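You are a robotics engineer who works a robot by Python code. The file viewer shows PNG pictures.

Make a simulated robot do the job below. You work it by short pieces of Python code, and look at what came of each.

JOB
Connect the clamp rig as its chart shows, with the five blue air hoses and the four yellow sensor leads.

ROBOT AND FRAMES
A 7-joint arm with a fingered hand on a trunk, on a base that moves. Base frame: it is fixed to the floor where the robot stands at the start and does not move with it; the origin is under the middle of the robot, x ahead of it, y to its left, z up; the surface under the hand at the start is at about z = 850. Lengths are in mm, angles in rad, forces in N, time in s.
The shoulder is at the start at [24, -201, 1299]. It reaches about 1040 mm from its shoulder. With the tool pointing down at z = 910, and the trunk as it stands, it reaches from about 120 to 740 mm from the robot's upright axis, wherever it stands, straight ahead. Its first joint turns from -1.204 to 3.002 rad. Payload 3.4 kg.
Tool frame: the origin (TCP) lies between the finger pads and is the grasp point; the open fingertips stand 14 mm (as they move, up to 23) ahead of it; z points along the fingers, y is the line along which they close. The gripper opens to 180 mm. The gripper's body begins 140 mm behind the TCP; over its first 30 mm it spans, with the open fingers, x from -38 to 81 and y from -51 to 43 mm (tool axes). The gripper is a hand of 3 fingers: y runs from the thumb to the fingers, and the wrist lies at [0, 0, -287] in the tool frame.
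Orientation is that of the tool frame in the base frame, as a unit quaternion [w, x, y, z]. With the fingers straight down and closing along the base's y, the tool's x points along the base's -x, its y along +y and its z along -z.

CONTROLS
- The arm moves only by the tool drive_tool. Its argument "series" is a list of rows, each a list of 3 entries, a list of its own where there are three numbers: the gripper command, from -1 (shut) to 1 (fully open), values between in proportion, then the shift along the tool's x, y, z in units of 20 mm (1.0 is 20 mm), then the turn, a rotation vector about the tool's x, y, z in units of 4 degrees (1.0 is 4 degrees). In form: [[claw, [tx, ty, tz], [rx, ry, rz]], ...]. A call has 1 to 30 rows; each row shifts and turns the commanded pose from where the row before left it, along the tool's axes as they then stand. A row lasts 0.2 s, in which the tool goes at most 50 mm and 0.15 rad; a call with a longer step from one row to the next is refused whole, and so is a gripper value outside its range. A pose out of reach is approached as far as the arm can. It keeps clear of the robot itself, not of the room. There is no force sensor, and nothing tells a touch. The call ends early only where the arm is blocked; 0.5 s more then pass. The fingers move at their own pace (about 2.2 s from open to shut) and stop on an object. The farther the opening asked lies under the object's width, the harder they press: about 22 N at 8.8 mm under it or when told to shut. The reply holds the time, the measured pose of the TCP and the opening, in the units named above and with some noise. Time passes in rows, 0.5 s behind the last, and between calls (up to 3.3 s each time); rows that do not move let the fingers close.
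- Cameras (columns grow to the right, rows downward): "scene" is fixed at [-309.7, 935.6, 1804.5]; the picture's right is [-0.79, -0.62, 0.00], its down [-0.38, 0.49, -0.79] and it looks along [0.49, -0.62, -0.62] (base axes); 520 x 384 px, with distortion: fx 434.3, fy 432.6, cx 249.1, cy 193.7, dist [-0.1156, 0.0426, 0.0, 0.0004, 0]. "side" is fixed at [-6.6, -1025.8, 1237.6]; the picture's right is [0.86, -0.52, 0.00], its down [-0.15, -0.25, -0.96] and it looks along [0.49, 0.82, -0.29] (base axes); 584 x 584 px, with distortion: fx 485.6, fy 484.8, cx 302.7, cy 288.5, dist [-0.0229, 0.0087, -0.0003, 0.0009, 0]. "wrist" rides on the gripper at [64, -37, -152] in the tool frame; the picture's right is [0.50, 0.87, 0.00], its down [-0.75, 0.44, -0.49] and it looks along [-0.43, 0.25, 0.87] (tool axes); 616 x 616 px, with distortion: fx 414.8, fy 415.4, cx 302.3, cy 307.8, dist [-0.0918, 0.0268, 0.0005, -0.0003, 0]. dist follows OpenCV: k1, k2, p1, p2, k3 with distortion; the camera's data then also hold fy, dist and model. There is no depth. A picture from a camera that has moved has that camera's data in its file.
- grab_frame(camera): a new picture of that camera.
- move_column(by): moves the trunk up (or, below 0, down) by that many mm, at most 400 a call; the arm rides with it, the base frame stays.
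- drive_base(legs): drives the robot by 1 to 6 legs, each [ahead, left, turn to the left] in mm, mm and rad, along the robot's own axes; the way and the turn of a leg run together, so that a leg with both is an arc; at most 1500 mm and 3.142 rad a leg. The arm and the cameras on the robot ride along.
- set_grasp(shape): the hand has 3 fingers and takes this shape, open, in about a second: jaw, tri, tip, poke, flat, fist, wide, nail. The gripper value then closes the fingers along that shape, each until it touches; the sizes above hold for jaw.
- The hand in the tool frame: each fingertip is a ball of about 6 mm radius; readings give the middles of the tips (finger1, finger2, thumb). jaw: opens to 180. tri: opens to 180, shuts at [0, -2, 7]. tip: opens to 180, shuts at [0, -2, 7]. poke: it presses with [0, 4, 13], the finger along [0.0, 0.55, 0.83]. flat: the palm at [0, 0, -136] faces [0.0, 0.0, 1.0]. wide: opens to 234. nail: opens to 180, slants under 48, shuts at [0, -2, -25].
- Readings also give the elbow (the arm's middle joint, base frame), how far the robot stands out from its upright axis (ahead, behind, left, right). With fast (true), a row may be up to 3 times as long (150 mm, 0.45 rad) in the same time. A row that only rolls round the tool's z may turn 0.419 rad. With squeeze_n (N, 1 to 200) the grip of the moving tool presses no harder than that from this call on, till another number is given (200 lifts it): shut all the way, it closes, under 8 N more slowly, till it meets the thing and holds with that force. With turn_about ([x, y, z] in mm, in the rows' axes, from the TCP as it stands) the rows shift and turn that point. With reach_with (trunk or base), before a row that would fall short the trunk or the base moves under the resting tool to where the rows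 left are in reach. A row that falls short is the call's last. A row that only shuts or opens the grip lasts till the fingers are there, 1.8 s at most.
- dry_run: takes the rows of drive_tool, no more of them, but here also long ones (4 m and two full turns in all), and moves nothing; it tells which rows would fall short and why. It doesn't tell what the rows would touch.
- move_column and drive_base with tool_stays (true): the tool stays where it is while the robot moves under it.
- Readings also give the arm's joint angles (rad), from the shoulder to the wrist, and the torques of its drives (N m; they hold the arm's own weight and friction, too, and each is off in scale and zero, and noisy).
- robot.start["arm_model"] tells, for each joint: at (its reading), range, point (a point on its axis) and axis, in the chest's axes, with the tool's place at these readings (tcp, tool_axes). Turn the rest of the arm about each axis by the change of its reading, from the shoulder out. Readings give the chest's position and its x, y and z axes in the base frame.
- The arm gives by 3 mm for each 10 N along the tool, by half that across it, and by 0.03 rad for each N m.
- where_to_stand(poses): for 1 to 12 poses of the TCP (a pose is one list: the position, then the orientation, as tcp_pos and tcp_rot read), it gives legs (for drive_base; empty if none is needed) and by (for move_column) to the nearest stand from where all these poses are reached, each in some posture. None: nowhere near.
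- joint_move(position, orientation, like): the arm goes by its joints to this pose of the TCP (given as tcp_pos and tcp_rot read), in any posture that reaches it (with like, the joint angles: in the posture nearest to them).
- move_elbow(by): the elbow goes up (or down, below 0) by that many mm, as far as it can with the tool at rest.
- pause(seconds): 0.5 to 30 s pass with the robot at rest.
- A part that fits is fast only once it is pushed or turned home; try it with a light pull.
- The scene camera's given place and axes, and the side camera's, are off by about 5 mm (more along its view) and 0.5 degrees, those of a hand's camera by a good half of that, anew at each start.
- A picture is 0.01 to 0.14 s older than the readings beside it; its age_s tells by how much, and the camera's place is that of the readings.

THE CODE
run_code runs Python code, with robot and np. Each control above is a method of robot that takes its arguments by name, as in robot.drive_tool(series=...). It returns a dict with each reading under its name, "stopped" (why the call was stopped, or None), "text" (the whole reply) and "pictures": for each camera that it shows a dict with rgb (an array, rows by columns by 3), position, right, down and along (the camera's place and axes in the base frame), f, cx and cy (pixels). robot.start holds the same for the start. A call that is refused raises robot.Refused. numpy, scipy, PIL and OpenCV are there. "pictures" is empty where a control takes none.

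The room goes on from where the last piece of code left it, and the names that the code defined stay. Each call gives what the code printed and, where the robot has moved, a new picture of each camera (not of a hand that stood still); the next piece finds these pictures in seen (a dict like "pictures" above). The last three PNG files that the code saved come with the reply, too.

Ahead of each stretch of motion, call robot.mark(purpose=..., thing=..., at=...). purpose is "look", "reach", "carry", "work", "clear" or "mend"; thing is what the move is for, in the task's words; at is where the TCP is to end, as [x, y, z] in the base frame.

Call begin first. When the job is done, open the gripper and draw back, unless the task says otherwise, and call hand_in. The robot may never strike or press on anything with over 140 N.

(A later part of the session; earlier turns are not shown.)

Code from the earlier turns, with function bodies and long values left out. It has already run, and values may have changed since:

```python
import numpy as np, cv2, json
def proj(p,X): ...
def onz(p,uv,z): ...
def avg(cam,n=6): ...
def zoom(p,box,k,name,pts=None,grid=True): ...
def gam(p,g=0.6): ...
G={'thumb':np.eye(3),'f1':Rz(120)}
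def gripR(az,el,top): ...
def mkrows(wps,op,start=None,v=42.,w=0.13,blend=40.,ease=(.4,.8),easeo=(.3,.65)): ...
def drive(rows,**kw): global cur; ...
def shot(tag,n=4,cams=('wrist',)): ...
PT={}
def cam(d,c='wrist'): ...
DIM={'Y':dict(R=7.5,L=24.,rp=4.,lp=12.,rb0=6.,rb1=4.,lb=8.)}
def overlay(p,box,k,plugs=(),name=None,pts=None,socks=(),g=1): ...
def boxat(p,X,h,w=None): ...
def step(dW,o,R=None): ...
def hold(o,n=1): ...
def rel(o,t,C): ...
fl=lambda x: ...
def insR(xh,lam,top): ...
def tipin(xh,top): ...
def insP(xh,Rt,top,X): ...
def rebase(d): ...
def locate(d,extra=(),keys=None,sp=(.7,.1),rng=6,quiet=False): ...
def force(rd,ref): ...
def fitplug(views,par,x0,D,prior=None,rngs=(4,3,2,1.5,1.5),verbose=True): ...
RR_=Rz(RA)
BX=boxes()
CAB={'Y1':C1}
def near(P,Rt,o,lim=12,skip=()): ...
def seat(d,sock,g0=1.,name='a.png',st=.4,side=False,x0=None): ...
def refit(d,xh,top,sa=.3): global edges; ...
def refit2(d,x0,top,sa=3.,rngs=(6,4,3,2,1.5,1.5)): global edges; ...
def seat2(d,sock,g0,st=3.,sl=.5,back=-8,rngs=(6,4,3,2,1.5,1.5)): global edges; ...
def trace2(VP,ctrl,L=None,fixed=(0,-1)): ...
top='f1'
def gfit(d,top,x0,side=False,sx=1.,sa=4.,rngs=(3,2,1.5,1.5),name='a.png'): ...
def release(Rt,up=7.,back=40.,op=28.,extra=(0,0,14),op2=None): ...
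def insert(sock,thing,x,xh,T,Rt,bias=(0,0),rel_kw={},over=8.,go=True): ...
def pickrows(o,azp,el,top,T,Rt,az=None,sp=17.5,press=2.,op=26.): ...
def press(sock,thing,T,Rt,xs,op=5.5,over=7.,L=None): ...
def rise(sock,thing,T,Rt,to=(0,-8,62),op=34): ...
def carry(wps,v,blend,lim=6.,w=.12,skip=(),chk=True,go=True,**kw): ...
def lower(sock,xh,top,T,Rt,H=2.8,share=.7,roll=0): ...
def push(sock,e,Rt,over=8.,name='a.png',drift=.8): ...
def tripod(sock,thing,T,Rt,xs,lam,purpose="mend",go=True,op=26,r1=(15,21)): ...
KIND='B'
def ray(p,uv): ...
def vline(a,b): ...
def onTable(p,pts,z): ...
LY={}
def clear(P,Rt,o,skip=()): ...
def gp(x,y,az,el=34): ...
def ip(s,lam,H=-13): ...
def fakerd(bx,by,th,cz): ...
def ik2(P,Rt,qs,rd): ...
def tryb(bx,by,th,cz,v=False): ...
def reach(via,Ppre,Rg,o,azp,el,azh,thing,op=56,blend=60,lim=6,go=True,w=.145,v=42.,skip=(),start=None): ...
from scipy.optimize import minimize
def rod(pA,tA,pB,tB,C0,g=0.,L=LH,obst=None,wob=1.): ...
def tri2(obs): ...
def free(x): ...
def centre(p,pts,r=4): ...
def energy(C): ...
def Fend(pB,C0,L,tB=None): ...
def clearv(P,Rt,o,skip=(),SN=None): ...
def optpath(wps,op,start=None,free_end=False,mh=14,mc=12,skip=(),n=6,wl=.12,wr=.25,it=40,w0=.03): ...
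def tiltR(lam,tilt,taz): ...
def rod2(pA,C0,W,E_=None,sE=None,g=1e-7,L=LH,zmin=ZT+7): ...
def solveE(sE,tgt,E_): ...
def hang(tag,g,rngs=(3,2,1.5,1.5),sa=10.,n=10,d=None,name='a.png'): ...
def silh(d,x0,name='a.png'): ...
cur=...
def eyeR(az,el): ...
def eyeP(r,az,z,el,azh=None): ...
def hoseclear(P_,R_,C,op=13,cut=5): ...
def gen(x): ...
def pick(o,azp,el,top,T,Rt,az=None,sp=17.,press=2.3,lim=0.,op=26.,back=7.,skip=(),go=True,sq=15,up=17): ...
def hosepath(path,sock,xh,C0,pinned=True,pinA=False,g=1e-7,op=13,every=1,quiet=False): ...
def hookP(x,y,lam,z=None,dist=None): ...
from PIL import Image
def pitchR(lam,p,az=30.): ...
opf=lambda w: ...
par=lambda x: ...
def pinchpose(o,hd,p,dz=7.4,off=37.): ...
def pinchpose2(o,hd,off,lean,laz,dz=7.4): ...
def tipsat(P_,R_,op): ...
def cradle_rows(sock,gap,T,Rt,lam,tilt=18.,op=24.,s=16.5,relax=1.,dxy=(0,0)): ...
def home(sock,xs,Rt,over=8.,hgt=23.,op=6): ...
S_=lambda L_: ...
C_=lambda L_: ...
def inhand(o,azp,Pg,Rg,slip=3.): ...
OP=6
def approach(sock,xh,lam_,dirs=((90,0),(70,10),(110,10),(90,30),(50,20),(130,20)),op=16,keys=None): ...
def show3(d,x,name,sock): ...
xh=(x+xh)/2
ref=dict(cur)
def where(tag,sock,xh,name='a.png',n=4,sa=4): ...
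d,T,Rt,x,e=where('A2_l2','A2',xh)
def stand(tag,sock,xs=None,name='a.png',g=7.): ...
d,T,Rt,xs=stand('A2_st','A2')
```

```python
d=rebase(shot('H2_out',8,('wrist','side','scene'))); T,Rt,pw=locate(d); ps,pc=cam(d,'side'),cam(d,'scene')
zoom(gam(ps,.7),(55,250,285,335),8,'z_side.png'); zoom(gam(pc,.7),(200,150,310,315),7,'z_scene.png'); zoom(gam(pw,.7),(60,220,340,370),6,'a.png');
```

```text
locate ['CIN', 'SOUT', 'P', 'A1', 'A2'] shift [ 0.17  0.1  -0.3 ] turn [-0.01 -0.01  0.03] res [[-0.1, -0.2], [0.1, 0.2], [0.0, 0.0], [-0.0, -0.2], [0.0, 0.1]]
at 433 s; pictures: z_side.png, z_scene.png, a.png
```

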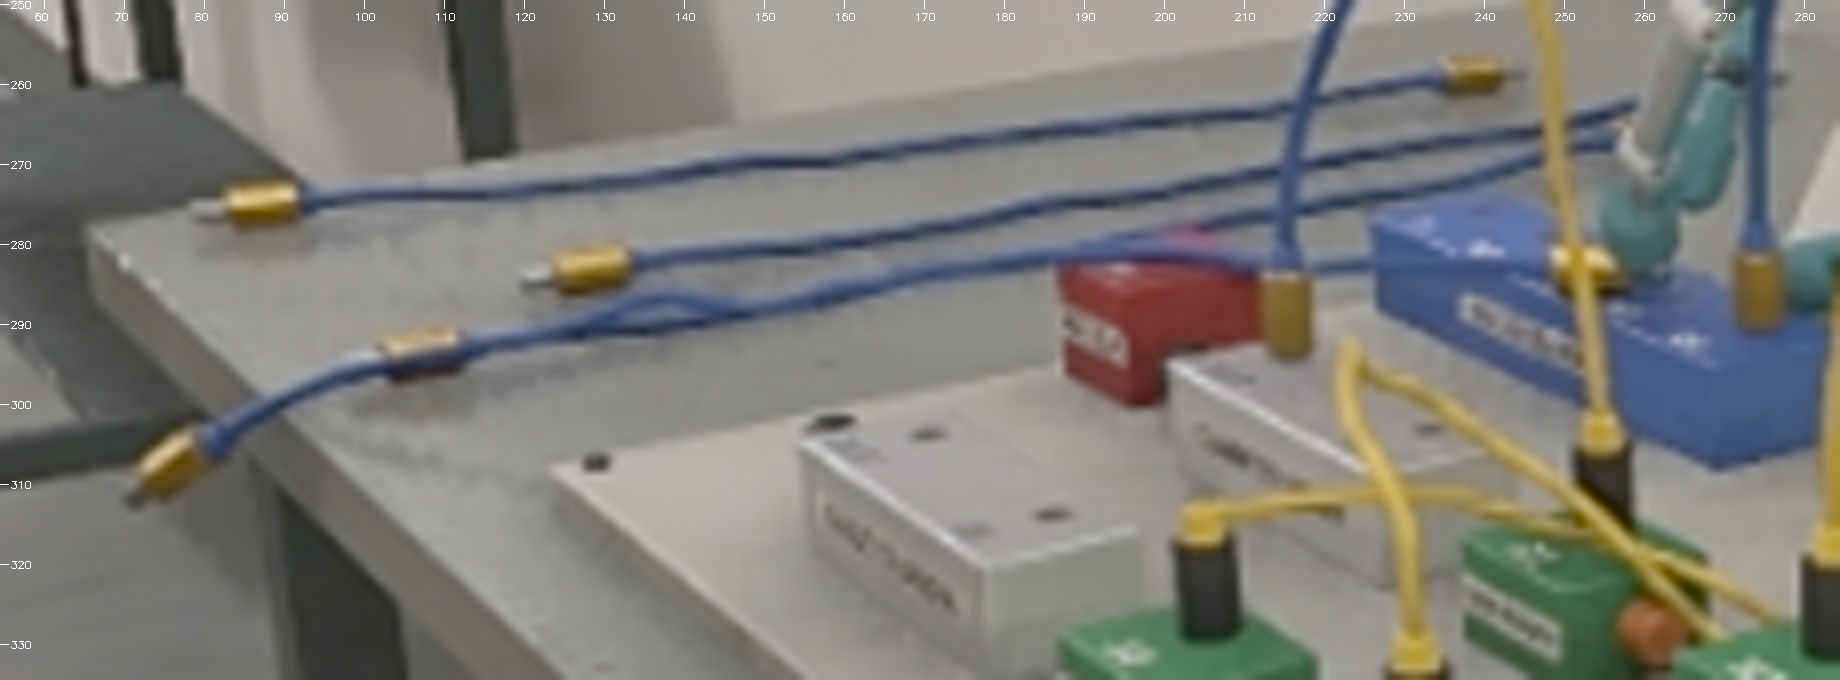

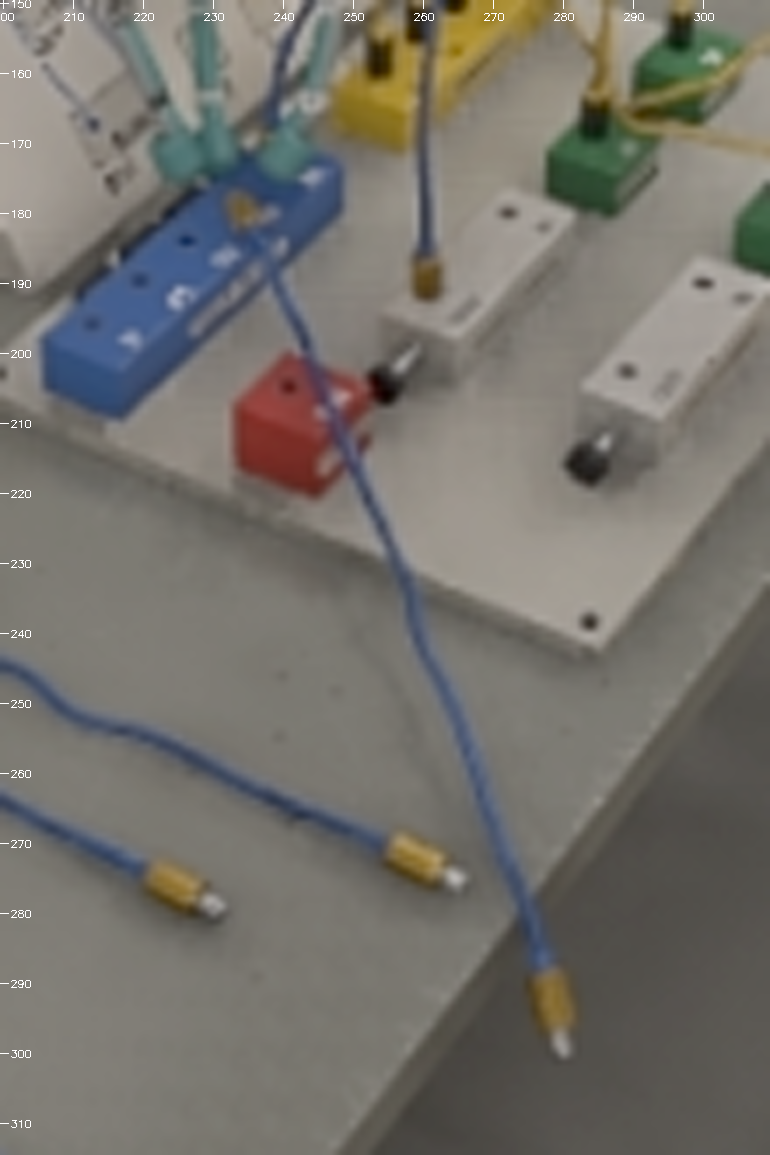

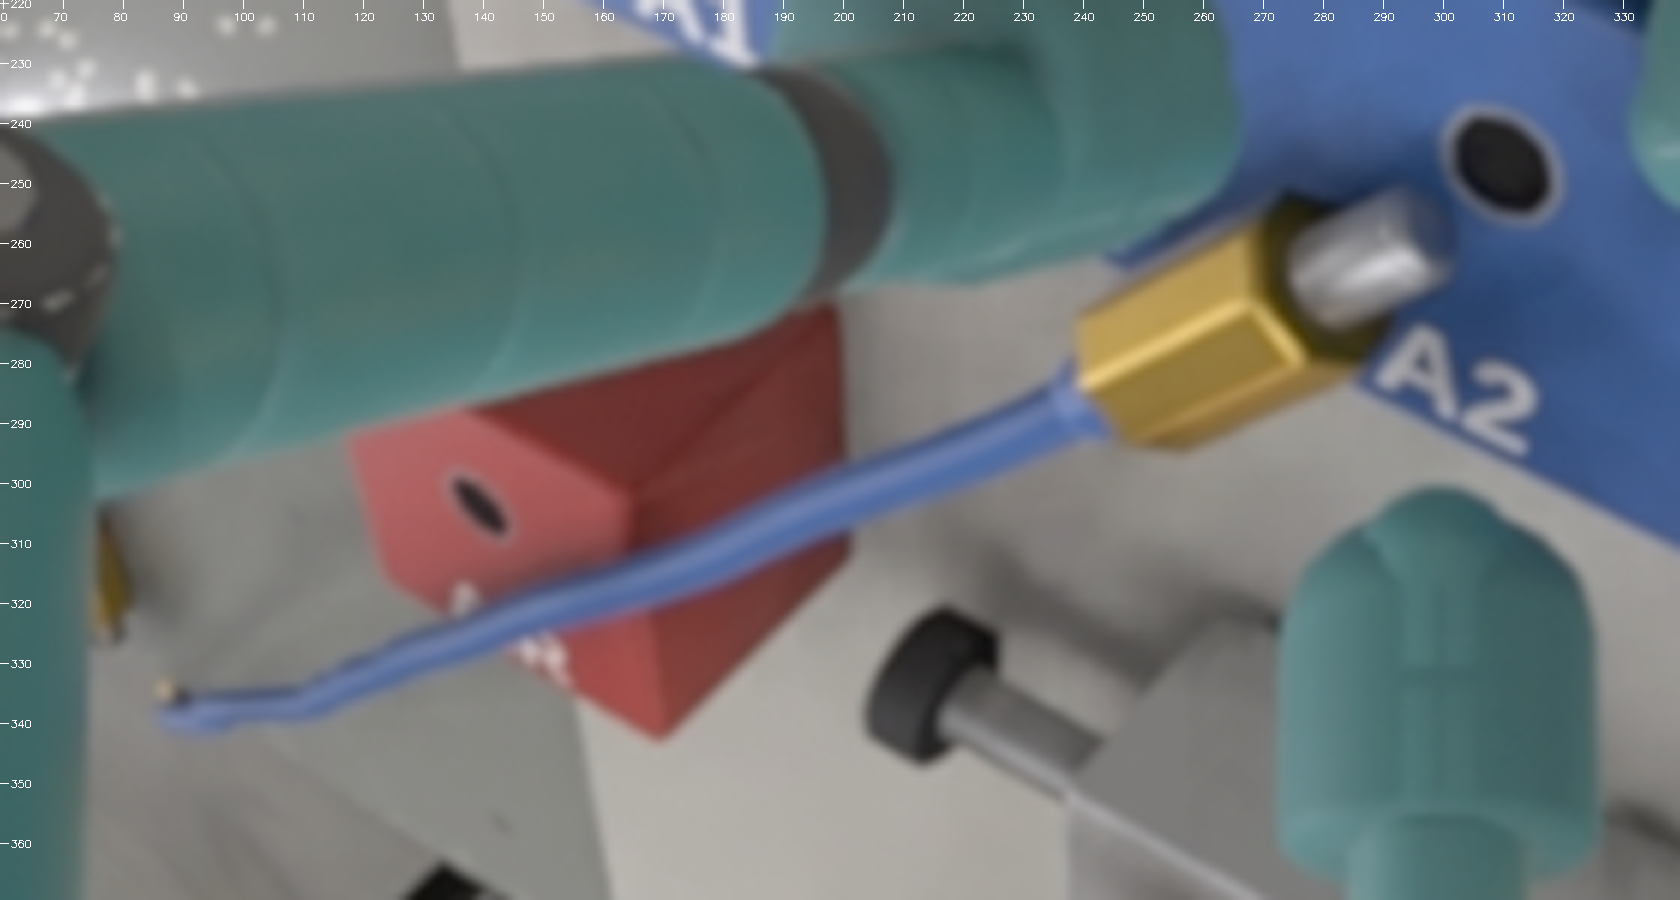

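```python
zt=PT['A2'][2]+7.4
a_=onz(pw,(279,267),zt); b_=onz(pw,(245,283),zt); print(a_,b_)
par=lambda x:(np.array(x[:3]),np.array([np.cos(np.radians(x[3]))*np.cos(np.radians(x[4])),np.sin(np.radians(x[3]))*np.cos(np.radians(x[4])),np.sin(np.radians(x[4]))]))
x=fitplug([pw,ps],par,[*a_,np.degrees(np.arctan2(*(a_-b_)[[1,0]])),0],DIM[KIND],prior=lambda y:np.array([(y[2]-zt)/1.,y[4]/6]),rngs=(4,3,2,1.5,1.5)); o,t=par(x); xf=x
Image.fromarray(np.hstack([overlay(pw,(220,230,330,310),8,[(o,t,DIM[KIND])],g=.7),overlay(ps,boxat(ps,o-10*t,16),20,[(o,t,DIM[KIND])],g=.7)[:640]])).save('a.png')
print(BX,RR_)
S_=lambda L_:[(55+x/8-.5,250+y/8-.5) for x,y in L_]; C_=lambda L_:[(200+x/7-.5,150+y/7-.5) for x,y in L_]; W_=lambda L_:[(60+x/6-.5,220+y/6-.5) for x,y in L_]
vs=S_([(1500,265),(1340,266),(1250,265),(1160,252),(1050,256),(900,278),(760,312),(670,298),(580,325),(480,348),(340,375),(270,408)])
vc=C_([(262,255),(295,320),(318,385),(350,460),(385,540),(412,600),(425,660),(460,740),(495,840),(520,905),(538,950)])
vw=W_([(1040,410),(900,472),(750,540),(600,600),(450,650),(320,705)])
nb=tri2([(ps,S_([(232,428)])[0]),(pc,C_([(541,953)])[0])]); ns=tri2([(ps,S_([(150,485)])[0]),(pc,C_([(557,1030)])[0])]); print('near boot',nb,'shoulder',ns)
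c0=[o-31.6*t,(400,55,905),(345,95,905),(290,135,890),(235,170,878),(180,210,862),nb]
H2=trace2([(ps,vs),(pc,vc),(pw,vw)],c0); print(H2[::10].round())
```

```text
[479.38  -4.76 904.22] [455.97  10.82 904.22]
fit [479.33  -5.37 903.53 -33.17  -1.63] n [113, 18] med 0.18 sd [0.59 0.24 0.61 0.57 1.2 ]
{'S1': (array([ 336.11, -248.61,  860.73]), array([ 378.11, -196.61,  892.73])), 'S1nub': (array([ 350.11, -261.61,  869.73]), array([ 364.11, -248.61,  883.73])), 'S2': (array([ 335.7 , -348.92,  860.74]), array([ 377.7 , -296.92,  892.74])), 'S2nub': (array([ 349.7 , -361.92,  869.74]), array([ 363.7 , -348.92,  883.74])), 'S3': (array([ 226.08, -248.78,  860.74]), array([ 268.08, -196.78,  892.74])), 'S3nub': (array([ 240.08, -261.78,  869.74]), array([ 254.08, -248.78,  883.74])), 'S4': (array([ 225.92, -348.92,  860.73]), array([ 267.92, -296.92,  892.73])), 'S4nub': (array([ 239.92, -361.92,  869.73]), array([ 253.92, -348.92,  883.73])), 'hub': (array([ 460.67, -360.8 ,  860.91]), array([ 502.63, -184.81,  892.9 ])), 'man': (array([ 459.37, -135.49,  861.36]), array([518.16,  80.04, 897.35])), 'cl': (array([ 336.58, -154.67,  860.82]), array([378.74, -30.29, 896.82])), 'sl': (array([ 226.63, -154.82,  860.81]), array([268.83, -30.51, 896.82])), 'air': (array([347.99,  21.2 , 861.32]), array([397.99,  75.2 , 903.32])), 'clrod': (array([344.74, -30.29, 866.82]), array([370.74,   9.71, 890.82])), 'slrod': (array([234.83, -30.51, 866.82]), array([260.83,   9.49, 890.82])), 'plate': (array([ 192.61, -383.84,  850.  ]), array([544.6,  88. , 861.5]))} [[ 0.99 -0.11  0.  ]
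 [ 0.11  0.99  0.  ]
 [ 0.    0.    1.  ]]
near boot [111.79 251.82 843.87] shoulder [ 88.7  267.86 825.08]
length 426.0 cost 77
[[453.  12. 904.]
 [424.  33. 903.]
 [395.  54. 904.]
 [367.  76. 906.]
 [338.  97. 905.]
 [309. 116. 900.]
 [280. 136. 894.]
 [251. 156. 887.]
 [223. 178. 882.]
 [195. 199. 877.]
 [166. 219. 870.]
 [138. 237. 859.]]
at 433 s; pictures: a.png
```

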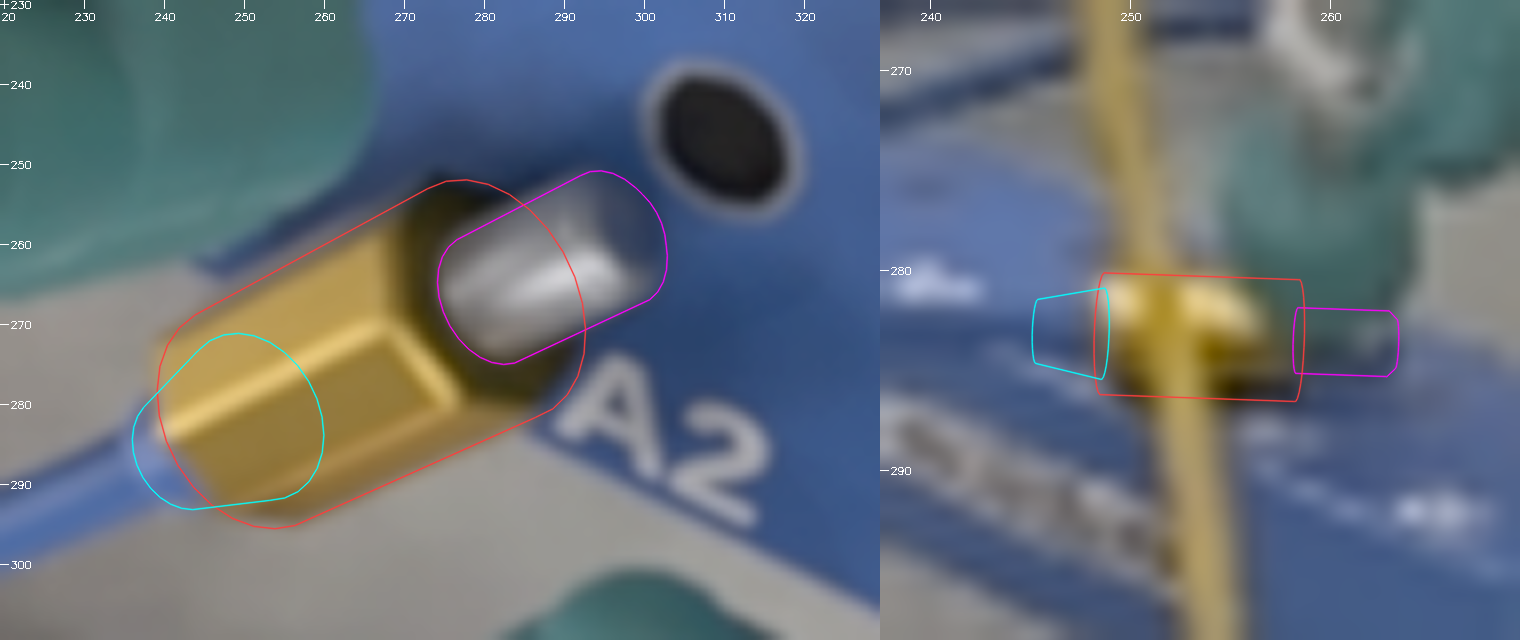

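```python
def grip3(o,t,cL,cR,cT):
    "contacts (s, angle from the top toward the left) of thumb, f2, f1 -> tool pose, radial places, pose in the hand"
    l=np.cross([0,0,1.],t); l/=np.linalg.norm(l); u=np.cross(t,l); pt=lambda c:o+c[0]*t+12.8*(np.sin(np.radians(c[1]))*l+np.cos(np.radians(c[1]))*u)
    L_,R_,T_=pt(cL),pt(cR),pt(cT); n=np.cross(L_-R_,T_-R_); n/=np.linalg.norm(n); n*=np.sign(n@t)
    c=minimize(lambda c:sum(np.linalg.norm(c-q) for q in(L_,R_,T_)),(L_+R_+T_)/3,method='Nelder-Mead',options=dict(xatol=1e-3,fatol=1e-6)).x
    y=-(T_-c); y-=(y@n)*n; y/=np.linalg.norm(y); Rgf=np.stack([np.cross(y,n),y,n],1); P_=c-6.3*n
    t_=Rgf.T@t; xg=np.r_[Rgf.T@(o-17*t-P_),np.degrees(np.arctan2(-t_[1],t_[2])),np.degrees(np.arcsin(t_[0]))]
    return P_,Rgf@G[top].T,[np.linalg.norm(q-c).round(1) for q in(L_,R_,T_)],xg,(L_,R_,T_)
def edge(p): q=p@RR_; a,b=BX['man']; return np.linalg.norm(np.maximum(0,np.maximum(a-q,q-np.r_[b[:2],896.8]))).round(1)
CAB['H2']=H2
for cL,cR,cT in [((-19.5,88),(-22,-120),(-11.5,-15)),((-21.5,88),(-22,-120),(-12.5,-15)),((-21.5,88),(-21.5,-115),(-13.5,-13)),((-22,88),(-21.5,-115),(-14.5,-13)),((-21,88),(-21,-110),(-13,-11))]:
    P_,R_,rho,xg,pts=grip3(o,t,cL,cR,cT); z=R_[:,2]
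    print(cL,cR,cT,'el %.0f az %.0f'%(np.degrees(-np.arcsin(z[2])),np.degrees(np.arctan2(z[1],z[0]))),rho,xg.round(1),[edge(p) for p in pts],near(P_,R_,20,12,skip=('table',)))
    for lam_ in (-45,-50,-55):
        Ri=insR(xg,lam_,top); print('      ',lam_,near(insP(xg,Ri,top,PT['A2']-[0,0,12]),Ri,14,16,skip=('~H1','~H2')))
```

```text
(-19.5, 88) (-22, -120) (-11.5, -15) el 32 az -29 [np.float64(13.7), np.float64(15.1), np.float64(11.2)] [ 0.4  2.6  8.  30.1 -4.9] [np.float64(7.7), np.float64(7.8), np.float64(19.4)] {'man': (0.4, 'thd'), 'cl': (2.3, 'f2m'), 'plugCOUT': (7.9, 'f2m'), '~H2': (8.5, 'f2d'), 'clrod': (10.5, 'f2m')}
       -45 {'man': (3.5, 'f1d'), 'chart': (6.7, 'cam'), 'plugB2': (11.2, 'f1d')}
       -50 {'man': (3.5, 'f1d'), 'plugB2': (8.3, 'f1d'), 'chart': (10.6, 'cam')}
       -55 {'man': (3.5, 'f1d'), 'plugB2': (5.5, 'f1d'), 'chart': (15.4, 'cam')}
(-21.5, 88) (-22, -120) (-12.5, -15) el 31 az -25 [np.float64(14.1), np.float64(14.6), np.float64(11.2)] [ 0.2  2.1  8.8 30.2 -0.9] [np.float64(7.8), np.float64(7.8), np.float64(19.4)] {'cl': (-0.1, 'f2m'), 'man': (0.5, 'thd'), 'plugCOUT': (1.8, 'f2p'), '~H2': (8.8, 'f2d'), 'clrod': (9.3, 'f2m')}
       -45 {'man': (4.5, 'f1d'), 'plugB2': (11.1, 'f1d')}
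       -50 {'man': (4.5, 'f1d'), 'plugB2': (8.2, 'f1d')}
       -55 {'man': (4.5, 'f1d'), 'plugB2': (5.4, 'f1d')}
(-21.5, 88) (-21.5, -115) (-13.5, -13) el 28 az -26 [np.float64(14.4), np.float64(14.6), np.float64(10.1)] [ 0.1  2.9  9.1 27.5  0.1] [np.float64(7.8), np.float64(7.9), np.float64(19.6)] {'cl': (-1.0, 'f2m'), 'man': (0.6, 'thd'), 'plugCOUT': (1.2, 'f2p'), 'clrod': (8.6, 'f2m'), '~H2': (9.1, 'f2d')}
       -45 {'man': (5.0, 'f1d'), 'plugB2': (11.0, 'f1d')}
       -50 {'man': (5.0, 'f1d'), 'plugB2': (8.1, 'f1d')}
       -55 {'man': (5.0, 'f1d'), 'plugB2': (5.2, 'f1d')}
(-22, 88) (-21.5, -115) (-14.5, -13) el 26 az -26 [np.float64(14.5), np.float64(14.5), np.float64(9.7)] [ 0.1  2.9  9.5 25.3  1.1] [np.float64(7.8), np.float64(7.9), np.float64(19.6)] {'cl': (-3.9, 'f2m'), 'plugCOUT': (0.5, 'f2p'), 'man': (0.6, 'thd'), 'clrod': (5.9, 'f2p'), '~H2': (8.9, 'thd')}
       -45 {'man': (6.0, 'f1d'), 'plugB2': (11.0, 'f1d')}
       -50 {'man': (6.0, 'f1d'), 'plugB2': (8.1, 'f1d')}
       -55 {'plugB2': (5.2, 'f1d'), 'man': (6.0, 'f1d')}
(-21, 88) (-21, -110) (-13, -11) el 29 az -27 [np.float64(14.6), np.float64(14.6), np.float64(9.5)] [ 0.   3.6  8.9 28.4 -0. ] [np.float64(7.8), np.float64(8.1), np.float64(19.7)] {'man': (0.5, 'thd'), 'plugCOUT': (0.6, 'f2p'), 'cl': (2.5, 'f2m'), '~H2': (9.4, 'f2d'), '~H1': (11.8, 'f2p')}
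       -45 {'man': (4.2, 'f1d'), 'plugB2': (11.0, 'f1d')}
       -50 {'man': (4.2, 'f1d'), 'plugB2': (8.1, 'f1d')}
       -55 {'man': (4.2, 'f1d'), 'plugB2': (5.1, 'f1d')}
at 433 s; pictures: none, as the robot has not moved
```

```python
GD=((-19.3,88),(-22.2,-119),(-11.3,-14.5))
Pg,Rg,rho,xg,pts=grip3(o,t,*GD); print(Pg,rho,xg,near(Pg,Rg,26,12))
Ppre=Pg-36*Rg[:,2]+[0,0,14]; print(Ppre,near(Ppre,Rg,34,20))
T,Rt=d['Tl'],d['Rl']
LY['H2f']=np.array([o[0],o[1],xf[3]]); _fl=fl
W=[(T+[2,3,28],Rt),((500,50,975),gripR(-36,104,top)),((462,62,985),gripR(-33,68,top)),(Ppre,Rg)]
rows=mkrows(W,34,start=(T,Rt),v=[12,26,30,24],w=.14,blend=[12,30,30],ease=(.4,.8)); LY.pop('H2f')
pl=o-np.linspace(-12,31,12)[:,None]*t
for P_,R_ in mkrows.path: print(P_.round(),hoseclear(P_,R_,pl,34,cut=1),near(P_,R_,34,18,skip=('table',)))
print(robot.dry_run(series=rows+mkrows([(Pg,Rg)],26,start=(Ppre,Rg),v=20))['text'])
```

```text
[460.43   6.25 910.66] [np.float64(13.6), np.float64(15.3), np.float64(11.2)] [ 0.43  2.75  7.98 30.84 -5.68] {'man': (-0.3, 'thd'), 'cl': (2.5, 'f2m'), 'plugCOUT': (7.7, 'f2m'), '~H2': (10.1, 'f2d'), 'clrod': (11.0, 'f2m')}
[434.35  21.57 944.18] {'plugCOUT': (14.3, 'f2m'), '~H1': (18.1, 'f2m')}
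[502. -20. 927.] (19, 'f2d') {'man': (5.4, 'f1d'), 'plugB2': (15.4, 'f1d'), '~H1': (16.5, 'f2m')}
[502. -19. 936.] (25, 'f1d') {'man': (14.8, 'f1d'), 'plugB2': (16.5, 'f1d'), '~H1': (16.6, 'f2m')}
[503. -15. 947.] (31, 'f1d') {'~H1': (15.9, 'f2p')}
[502.   6. 959.] (39, 'f1d') {'~H1': (-7.4, 'f2p')}
[501.  29. 967.] (55, 'f2d') {'~H1': (11.5, 'palm')}
[496.  45. 974.] (63, 'f2d') {}
[489.  52. 978.] (66, 'f2d') {}
[481.  56. 980.] (68, 'f2d') {}
[472.  57. 981.] (68, 'f2d') {}
[465.  56. 979.] (65, 'f2d') {}
[458.  52. 975.] (59, 'f2d') {}
[451.  46. 969.] (51, 'f2d') {}
[446.  38. 961.] (42, 'f2d') {}
[440.  30. 952.] (35, 'f2d') {}
[436.  24. 947.] (32, 'f2d') {'plugCOUT': (17.8, 'f2m')}
[434.  22. 944.] (31, 'f2d') {'plugCOUT': (14.3, 'f2m')}
every row is in reach
fingertips at the last pose, as now bent (base frame): [[473.0, -7.0, 925.0], [450.0, -6.0, 893.0], [475.0, 24.0, 902.0]]
at 433 s; pictures: scene, wrist, side
```

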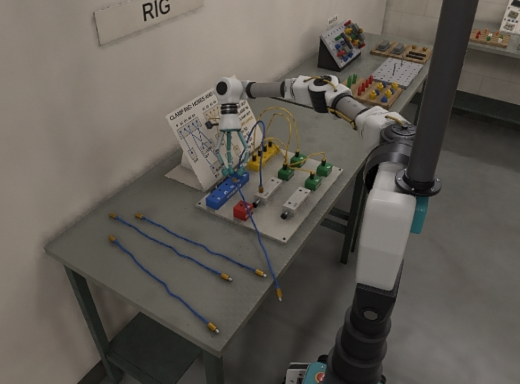

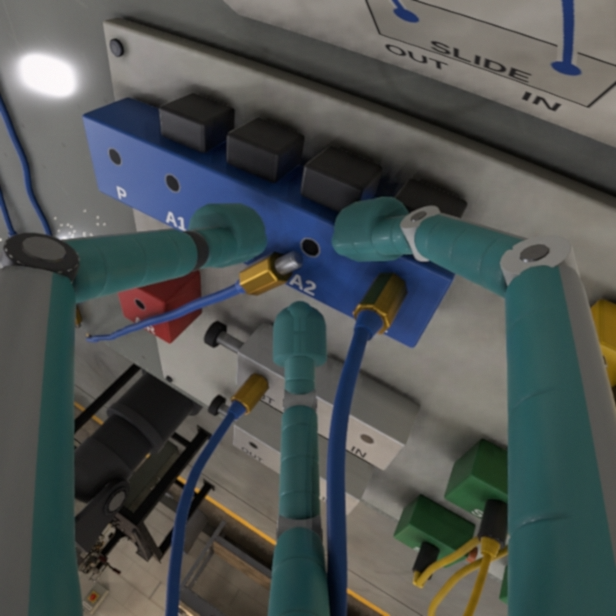

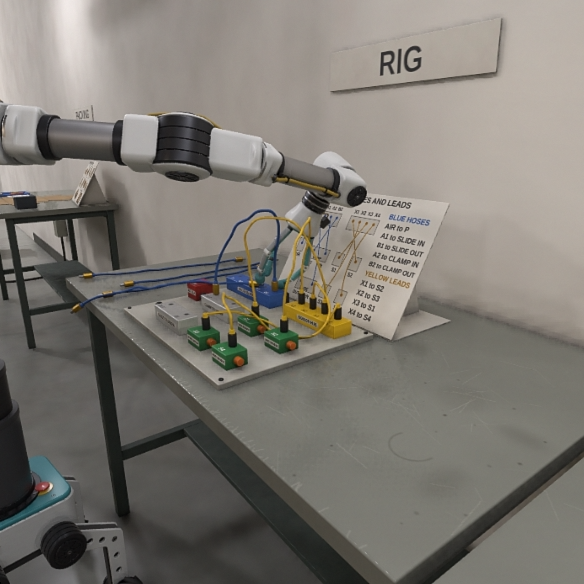

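```python
rows=mkrows(W,32,start=(T,Rt),v=[12,26,30,24],w=.14,blend=[12,30,30],ease=(.4,.8))
robot.mark(purpose="mend",thing="regrip the second hose's far plug where it lies on the manifold",at=Pg.tolist())
drive(rows+hold(32,1))
d=rebase(shot('H2f_pre2',4,('wrist','side','scene'))); T,Rt,pw=locate(d); ps=cam(d,'side')
x=fitplug([pw,ps],par,xf,DIM[KIND],prior=lambda y:np.array([(y[2]-903.7)/.5,(y[4]+1)/2]),rngs=(4,3,2,1.5,1.5)); o,t=par(x)
overlay(pw,boxat(pw,o-12*t,60),7,[(o,t,DIM[KIND])],'a.png',g=.7); print(xf)
```

```text
t 437.0 stopped None tcp [434.3, 22.4, 944.3] [0.179, 0.87, -0.129, 0.442] open 32.2 tips [[18.8, 11.1, 7.4], [-18.6, 11.4, 8.7], [-0.1, -22.0, 7.4]]
   q [1.836, 0.773, -2.187, 2.217, -2.468, 1.789, 0.513] tq [17.47, -0.98, 7.5, 1.69, -0.12, 0.29, 0.12] elbow [276.0, -143.9, 1304.3] chest [-140.1, 203.7, 1254.1]
locate ['P', 'A1', 'A2'] shift [ 1.57 -1.35 -2.64] turn [-0.02 -0.11  0.07] res [[-0.1, -0.1], [1.1, -0.1], [-1.0, 0.1]]
fit [480.08  -4.52 902.99 -35.22  -3.09] n [116, 23] med 0.23 sd [0.31 0.31 0.37 0.47 0.76]
[479.33  -5.37 903.53 -33.17  -1.63]
at 437 s; pictures: scene, wrist, side, a.png
```

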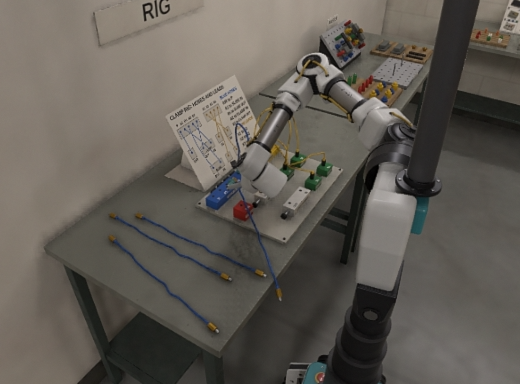

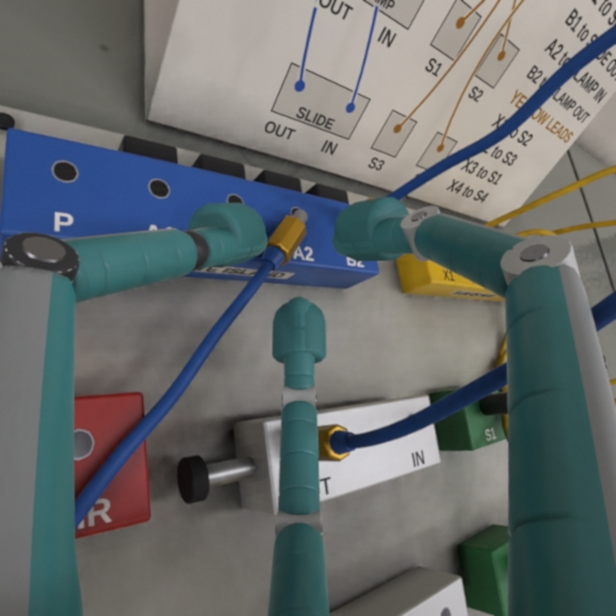

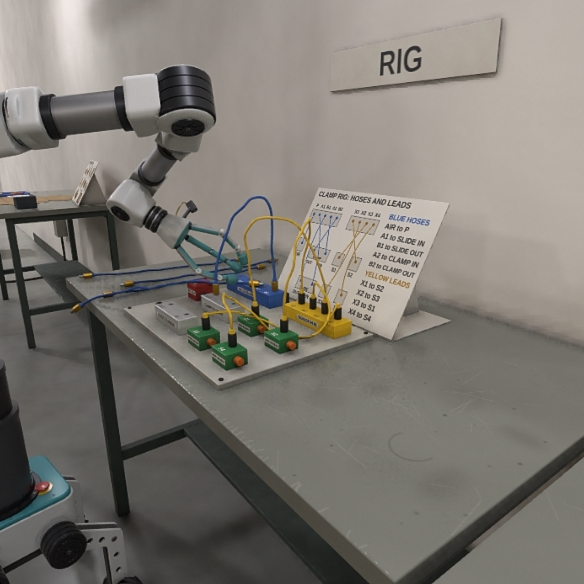

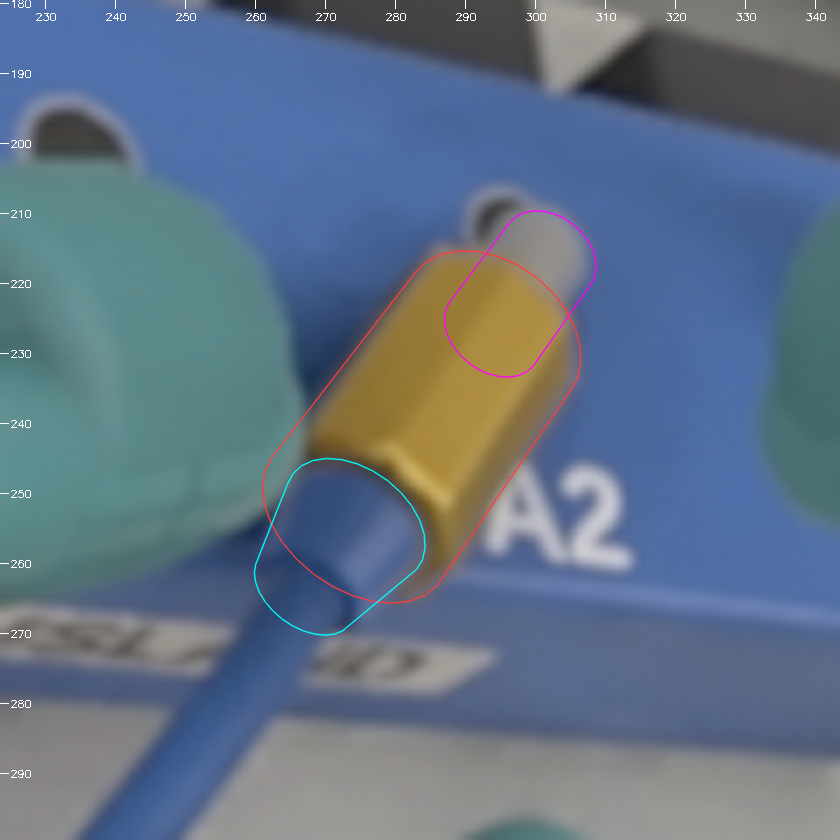

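```python
T,Rt,pw=locate(d,keys=['P','A1','AIR','CIN','SIN'])
x=fitplug([pw,ps],par,xf,DIM[KIND],prior=lambda y:np.array([(y[2]-903.7)/.5,(y[4]+1)/2]),rngs=(4,3,2,1.5,1.5)); o,t=par(x)
ed=np.array([[459.37,yy,896.8] for yy in np.arange(-130,60,10)])@RR_.T
overlay(pw,(200,180,400,300),7,[(o,t,DIM[KIND])],'a.png',g=.7,pts=proj(pw,ed));
```

```text
locate ['P', 'A1'] shift [ 0.12 -1.07  0.03] turn [-0.    0.06  0.  ] res [[0.1, 0.1], [-0.0, -0.1]]
fit [480.25  -6.05 903.36 -34.86  -2.61] n [116, 23] med 0.19 sd [0.3  0.3  0.37 0.46 0.76]
at 437 s; pictures: a.png
```

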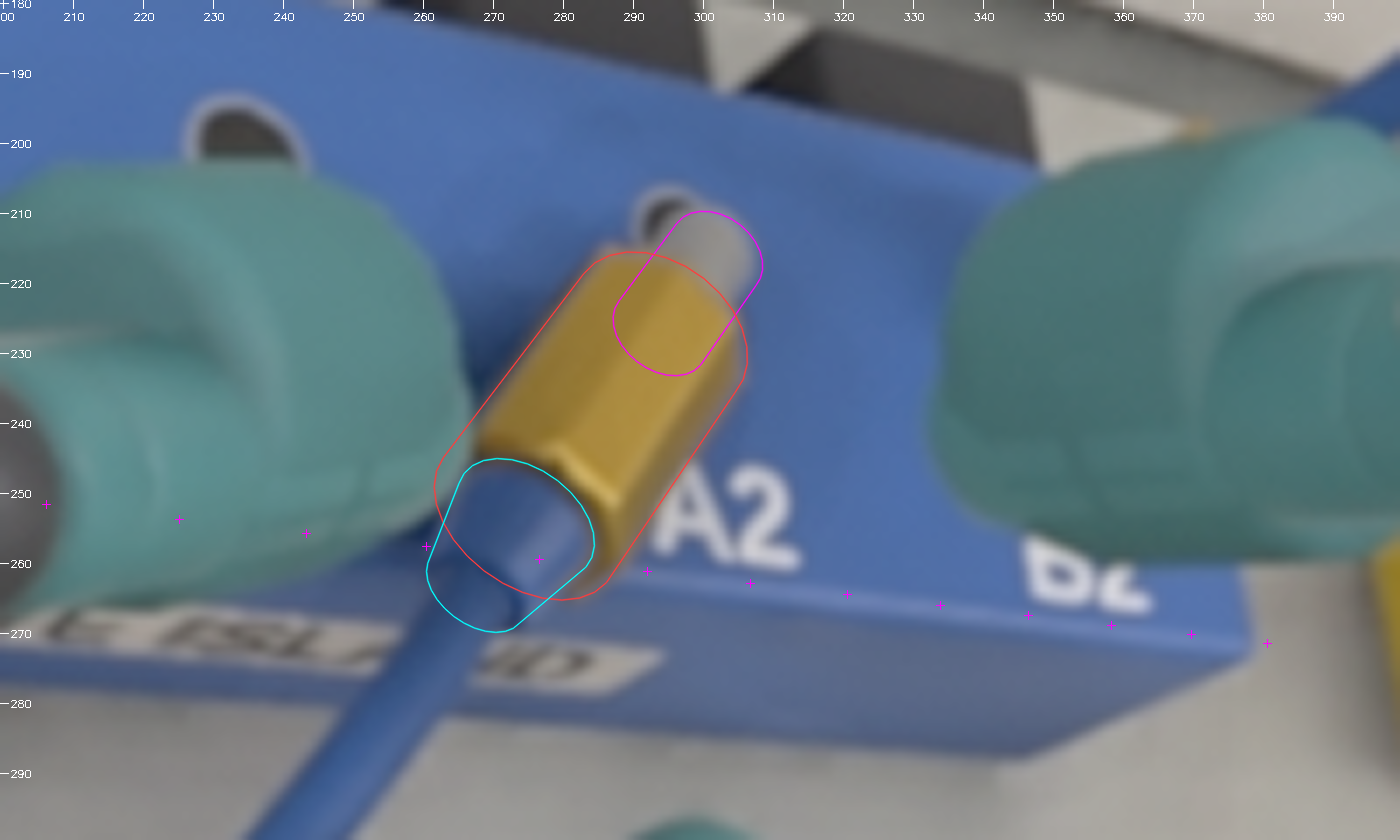

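```python
xf=np.array([480.0,-5.85,903.6,-34.4,-1.]); o,t=par(xf)
Pg,Rg,rho,xg,pts=grip3(o,t,*GD); print(Pg,rho,xg,[edge(p) for p in pts],near(Pg,Rg,26,12))
rows=mkrows([(Pg-7*Rg[:,2]+[0,0,7],Rg),(Pg,Rg)],26,start=(T,Rt),v=[14,6],blend=6,ease=(.5,),easeo=(.4,.7))
pl=o-np.linspace(-4,20,12)[:,None]*t
print([np.linalg.norm(tipsat(P_,R_,26)[:,None]-pl[None],axis=2).min(1).round(1).tolist() for P_,R_ in mkrows.path])
ref=dict(cur); drive(rows,squeeze_n=12)
d=rebase(shot('H2f_down2',4,('wrist','side'))); T,Rt,pw=locate(d,keys=['P','A1','AIR','CIN','SIN']); print(T-Pg,force(cur,ref))
xh=gfit(d,top,xg,side=False,sx=3,rngs=(5,3,2,1.5,1.5)); print(T+np.array(cur['fingertips'])@Rt.T)
```

```text
[461.29   6.22 910.48] [np.float64(13.6), np.float64(15.3), np.float64(11.2)] [ 0.43  2.75  7.98 30.84 -5.68] [np.float64(7.6), np.float64(7.3), np.float64(19.4)] {'man': (-0.4, 'thd'), 'cl': (1.9, 'f2m'), 'plugCOUT': (9.7, 'f2m'), '~H2': (10.1, 'f2d'), 'clrod': (10.3, 'f2m')}
[[49.2, 39.0, 41.3], [38.7, 26.8, 29.8], [29.4, 17.1, 20.9], [24.6, 15.6, 18.6], [21.2, 16.0, 18.0], [19.2, 16.7, 18.0]]
t 438.5 stopped None tcp [463.5, 6.6, 911.5] [0.186, 0.865, -0.132, 0.447] open 24.9 tips [[17.4, 9.1, 8.0], [-16.0, 8.8, 7.2], [0.2, -19.9, 7.7]]
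   q [1.778, 0.775, -2.22, 2.11, -2.543, 1.719, 0.499] tq [16.88, -0.41, 6.82, 2.04, 0.07, 0.15, 0.14] elbow [276.2, -147.2, 1287.9] chest [-140.2, 203.8, 1254.1]
locate ['P', 'A1', 'CIN'] shift [-0.07 -0.88 -0.19] turn [-0.05  0.07  0.07] res [[0.2, 0.1], [-0.1, -0.2], [-0.0, 0.1]]
[1.27 0.34 0.72] [0.23 0.25 1.15]
fit [ 1.89  3.28  7.95 30.48 -4.51] n [149] med 0.27 sd [0.29 0.17 0.78 0.63 0.44]
   s -5.2 side 2.8 up 19.6 dist 19.8
   s -21.9 side -13.6 up -4.3 dist 14.3
   s -19.0 side 19.1 up -6.4 dist 20.2
tip [ -0.38 -11.39  32.87]
[[474.59  -6.21 923.11]
 [455.23  -3.48 896.02]
 [476.13  20.96 903.21]]
at 439 s; pictures: scene, wrist, side, a.png
```

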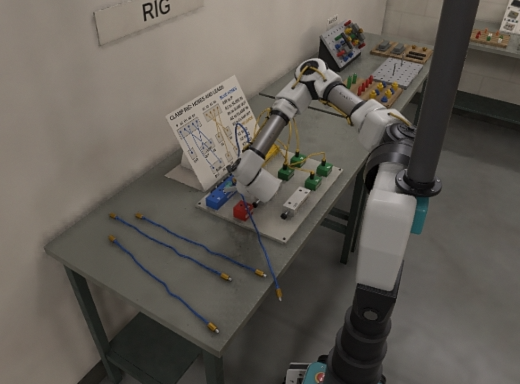

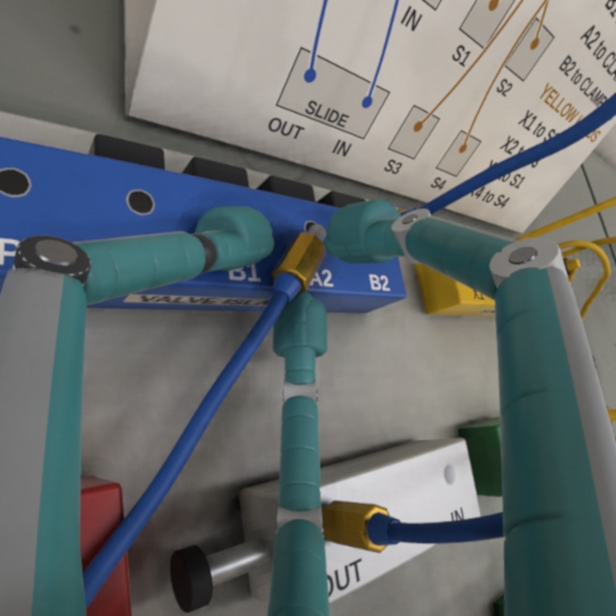

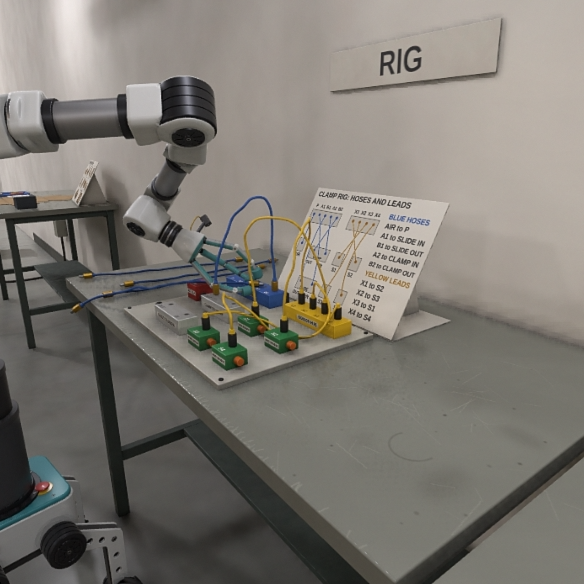

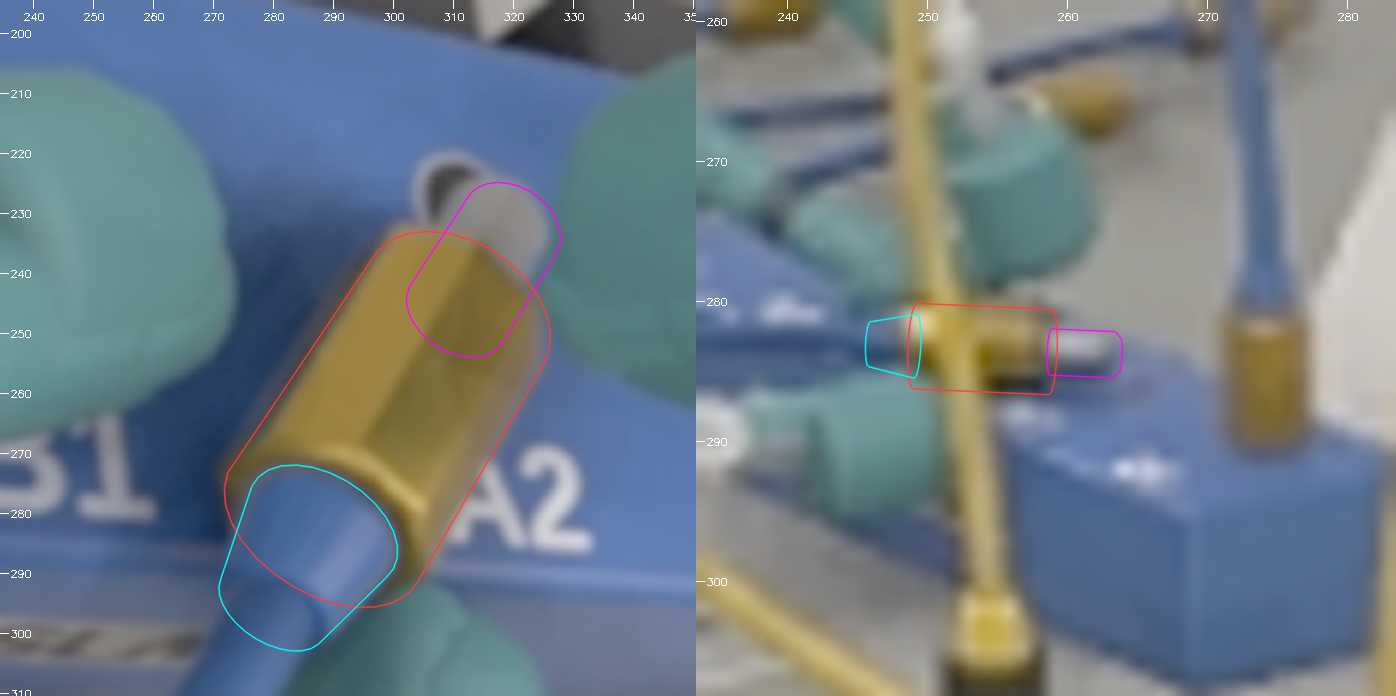

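```python
OP=6
drive([step([-1.1,-1.4,-.4],26,Rt),step([0,0,0],26,Rt),step([0,0,0],20,Rt)]+hold(OP,2),squeeze_n=14)
d=rebase(shot('H2f_grip2',4,('wrist','side'))); T,Rt,pw=locate(d,keys=['P','A1','AIR','CIN','SIN']); print(T-Pg,force(cur,ref))
xh=gfit(d,top,xg,side=True,sx=2,sa=6,rngs=(5,3,2,1.5,1.5)); print(T+np.array(cur['fingertips'])@Rt.T)
```

```text
t 440.5 stopped None tcp [460.2, 5.5, 910.3] [0.186, 0.866, -0.131, 0.446] open 17.3 tips [[8.4, 5.5, 5.9], [-11.1, 5.4, 6.8], [-0.3, -12.3, 6.9]]
   q [1.777, 0.78, -2.224, 2.117, -2.545, 1.719, 0.501] tq [18.99, -1.68, 8.06, 1.31, -0.74, 0.09, 0.13] elbow [272.2, -146.2, 1285.8] chest [-140.4, 204.3, 1253.8]
locate ['P', 'A1', 'CIN'] shift [ 0.16 -1.55 -0.07] turn [-0.07  0.1   0.1 ] res [[0.2, 0.1], [-0.2, -0.2], [-0.0, 0.1]]
[-1.7  -2.04 -0.2 ] [-1.82 -1.11 -0.7 ]
fit [ 0.83  2.51  7.65 28.32 -5.64] n [84, 15] med 0.20 sd [0.25 0.17 0.68 0.92 0.55]
   s -12.6 side 0.9 up 11.8 dist 11.9
   s -20.8 side -9.4 up -2.6 dist 9.7
   s -18.4 side 11.2 up -4.1 dist 11.9
tip [ -2.02 -11.18  33.06]
[[466.43  -3.88 915.17]
 [456.05  -2.96 898.67]
 [469.28  12.14 903.83]]
at 441 s; pictures: scene, wrist, side, a.png
```

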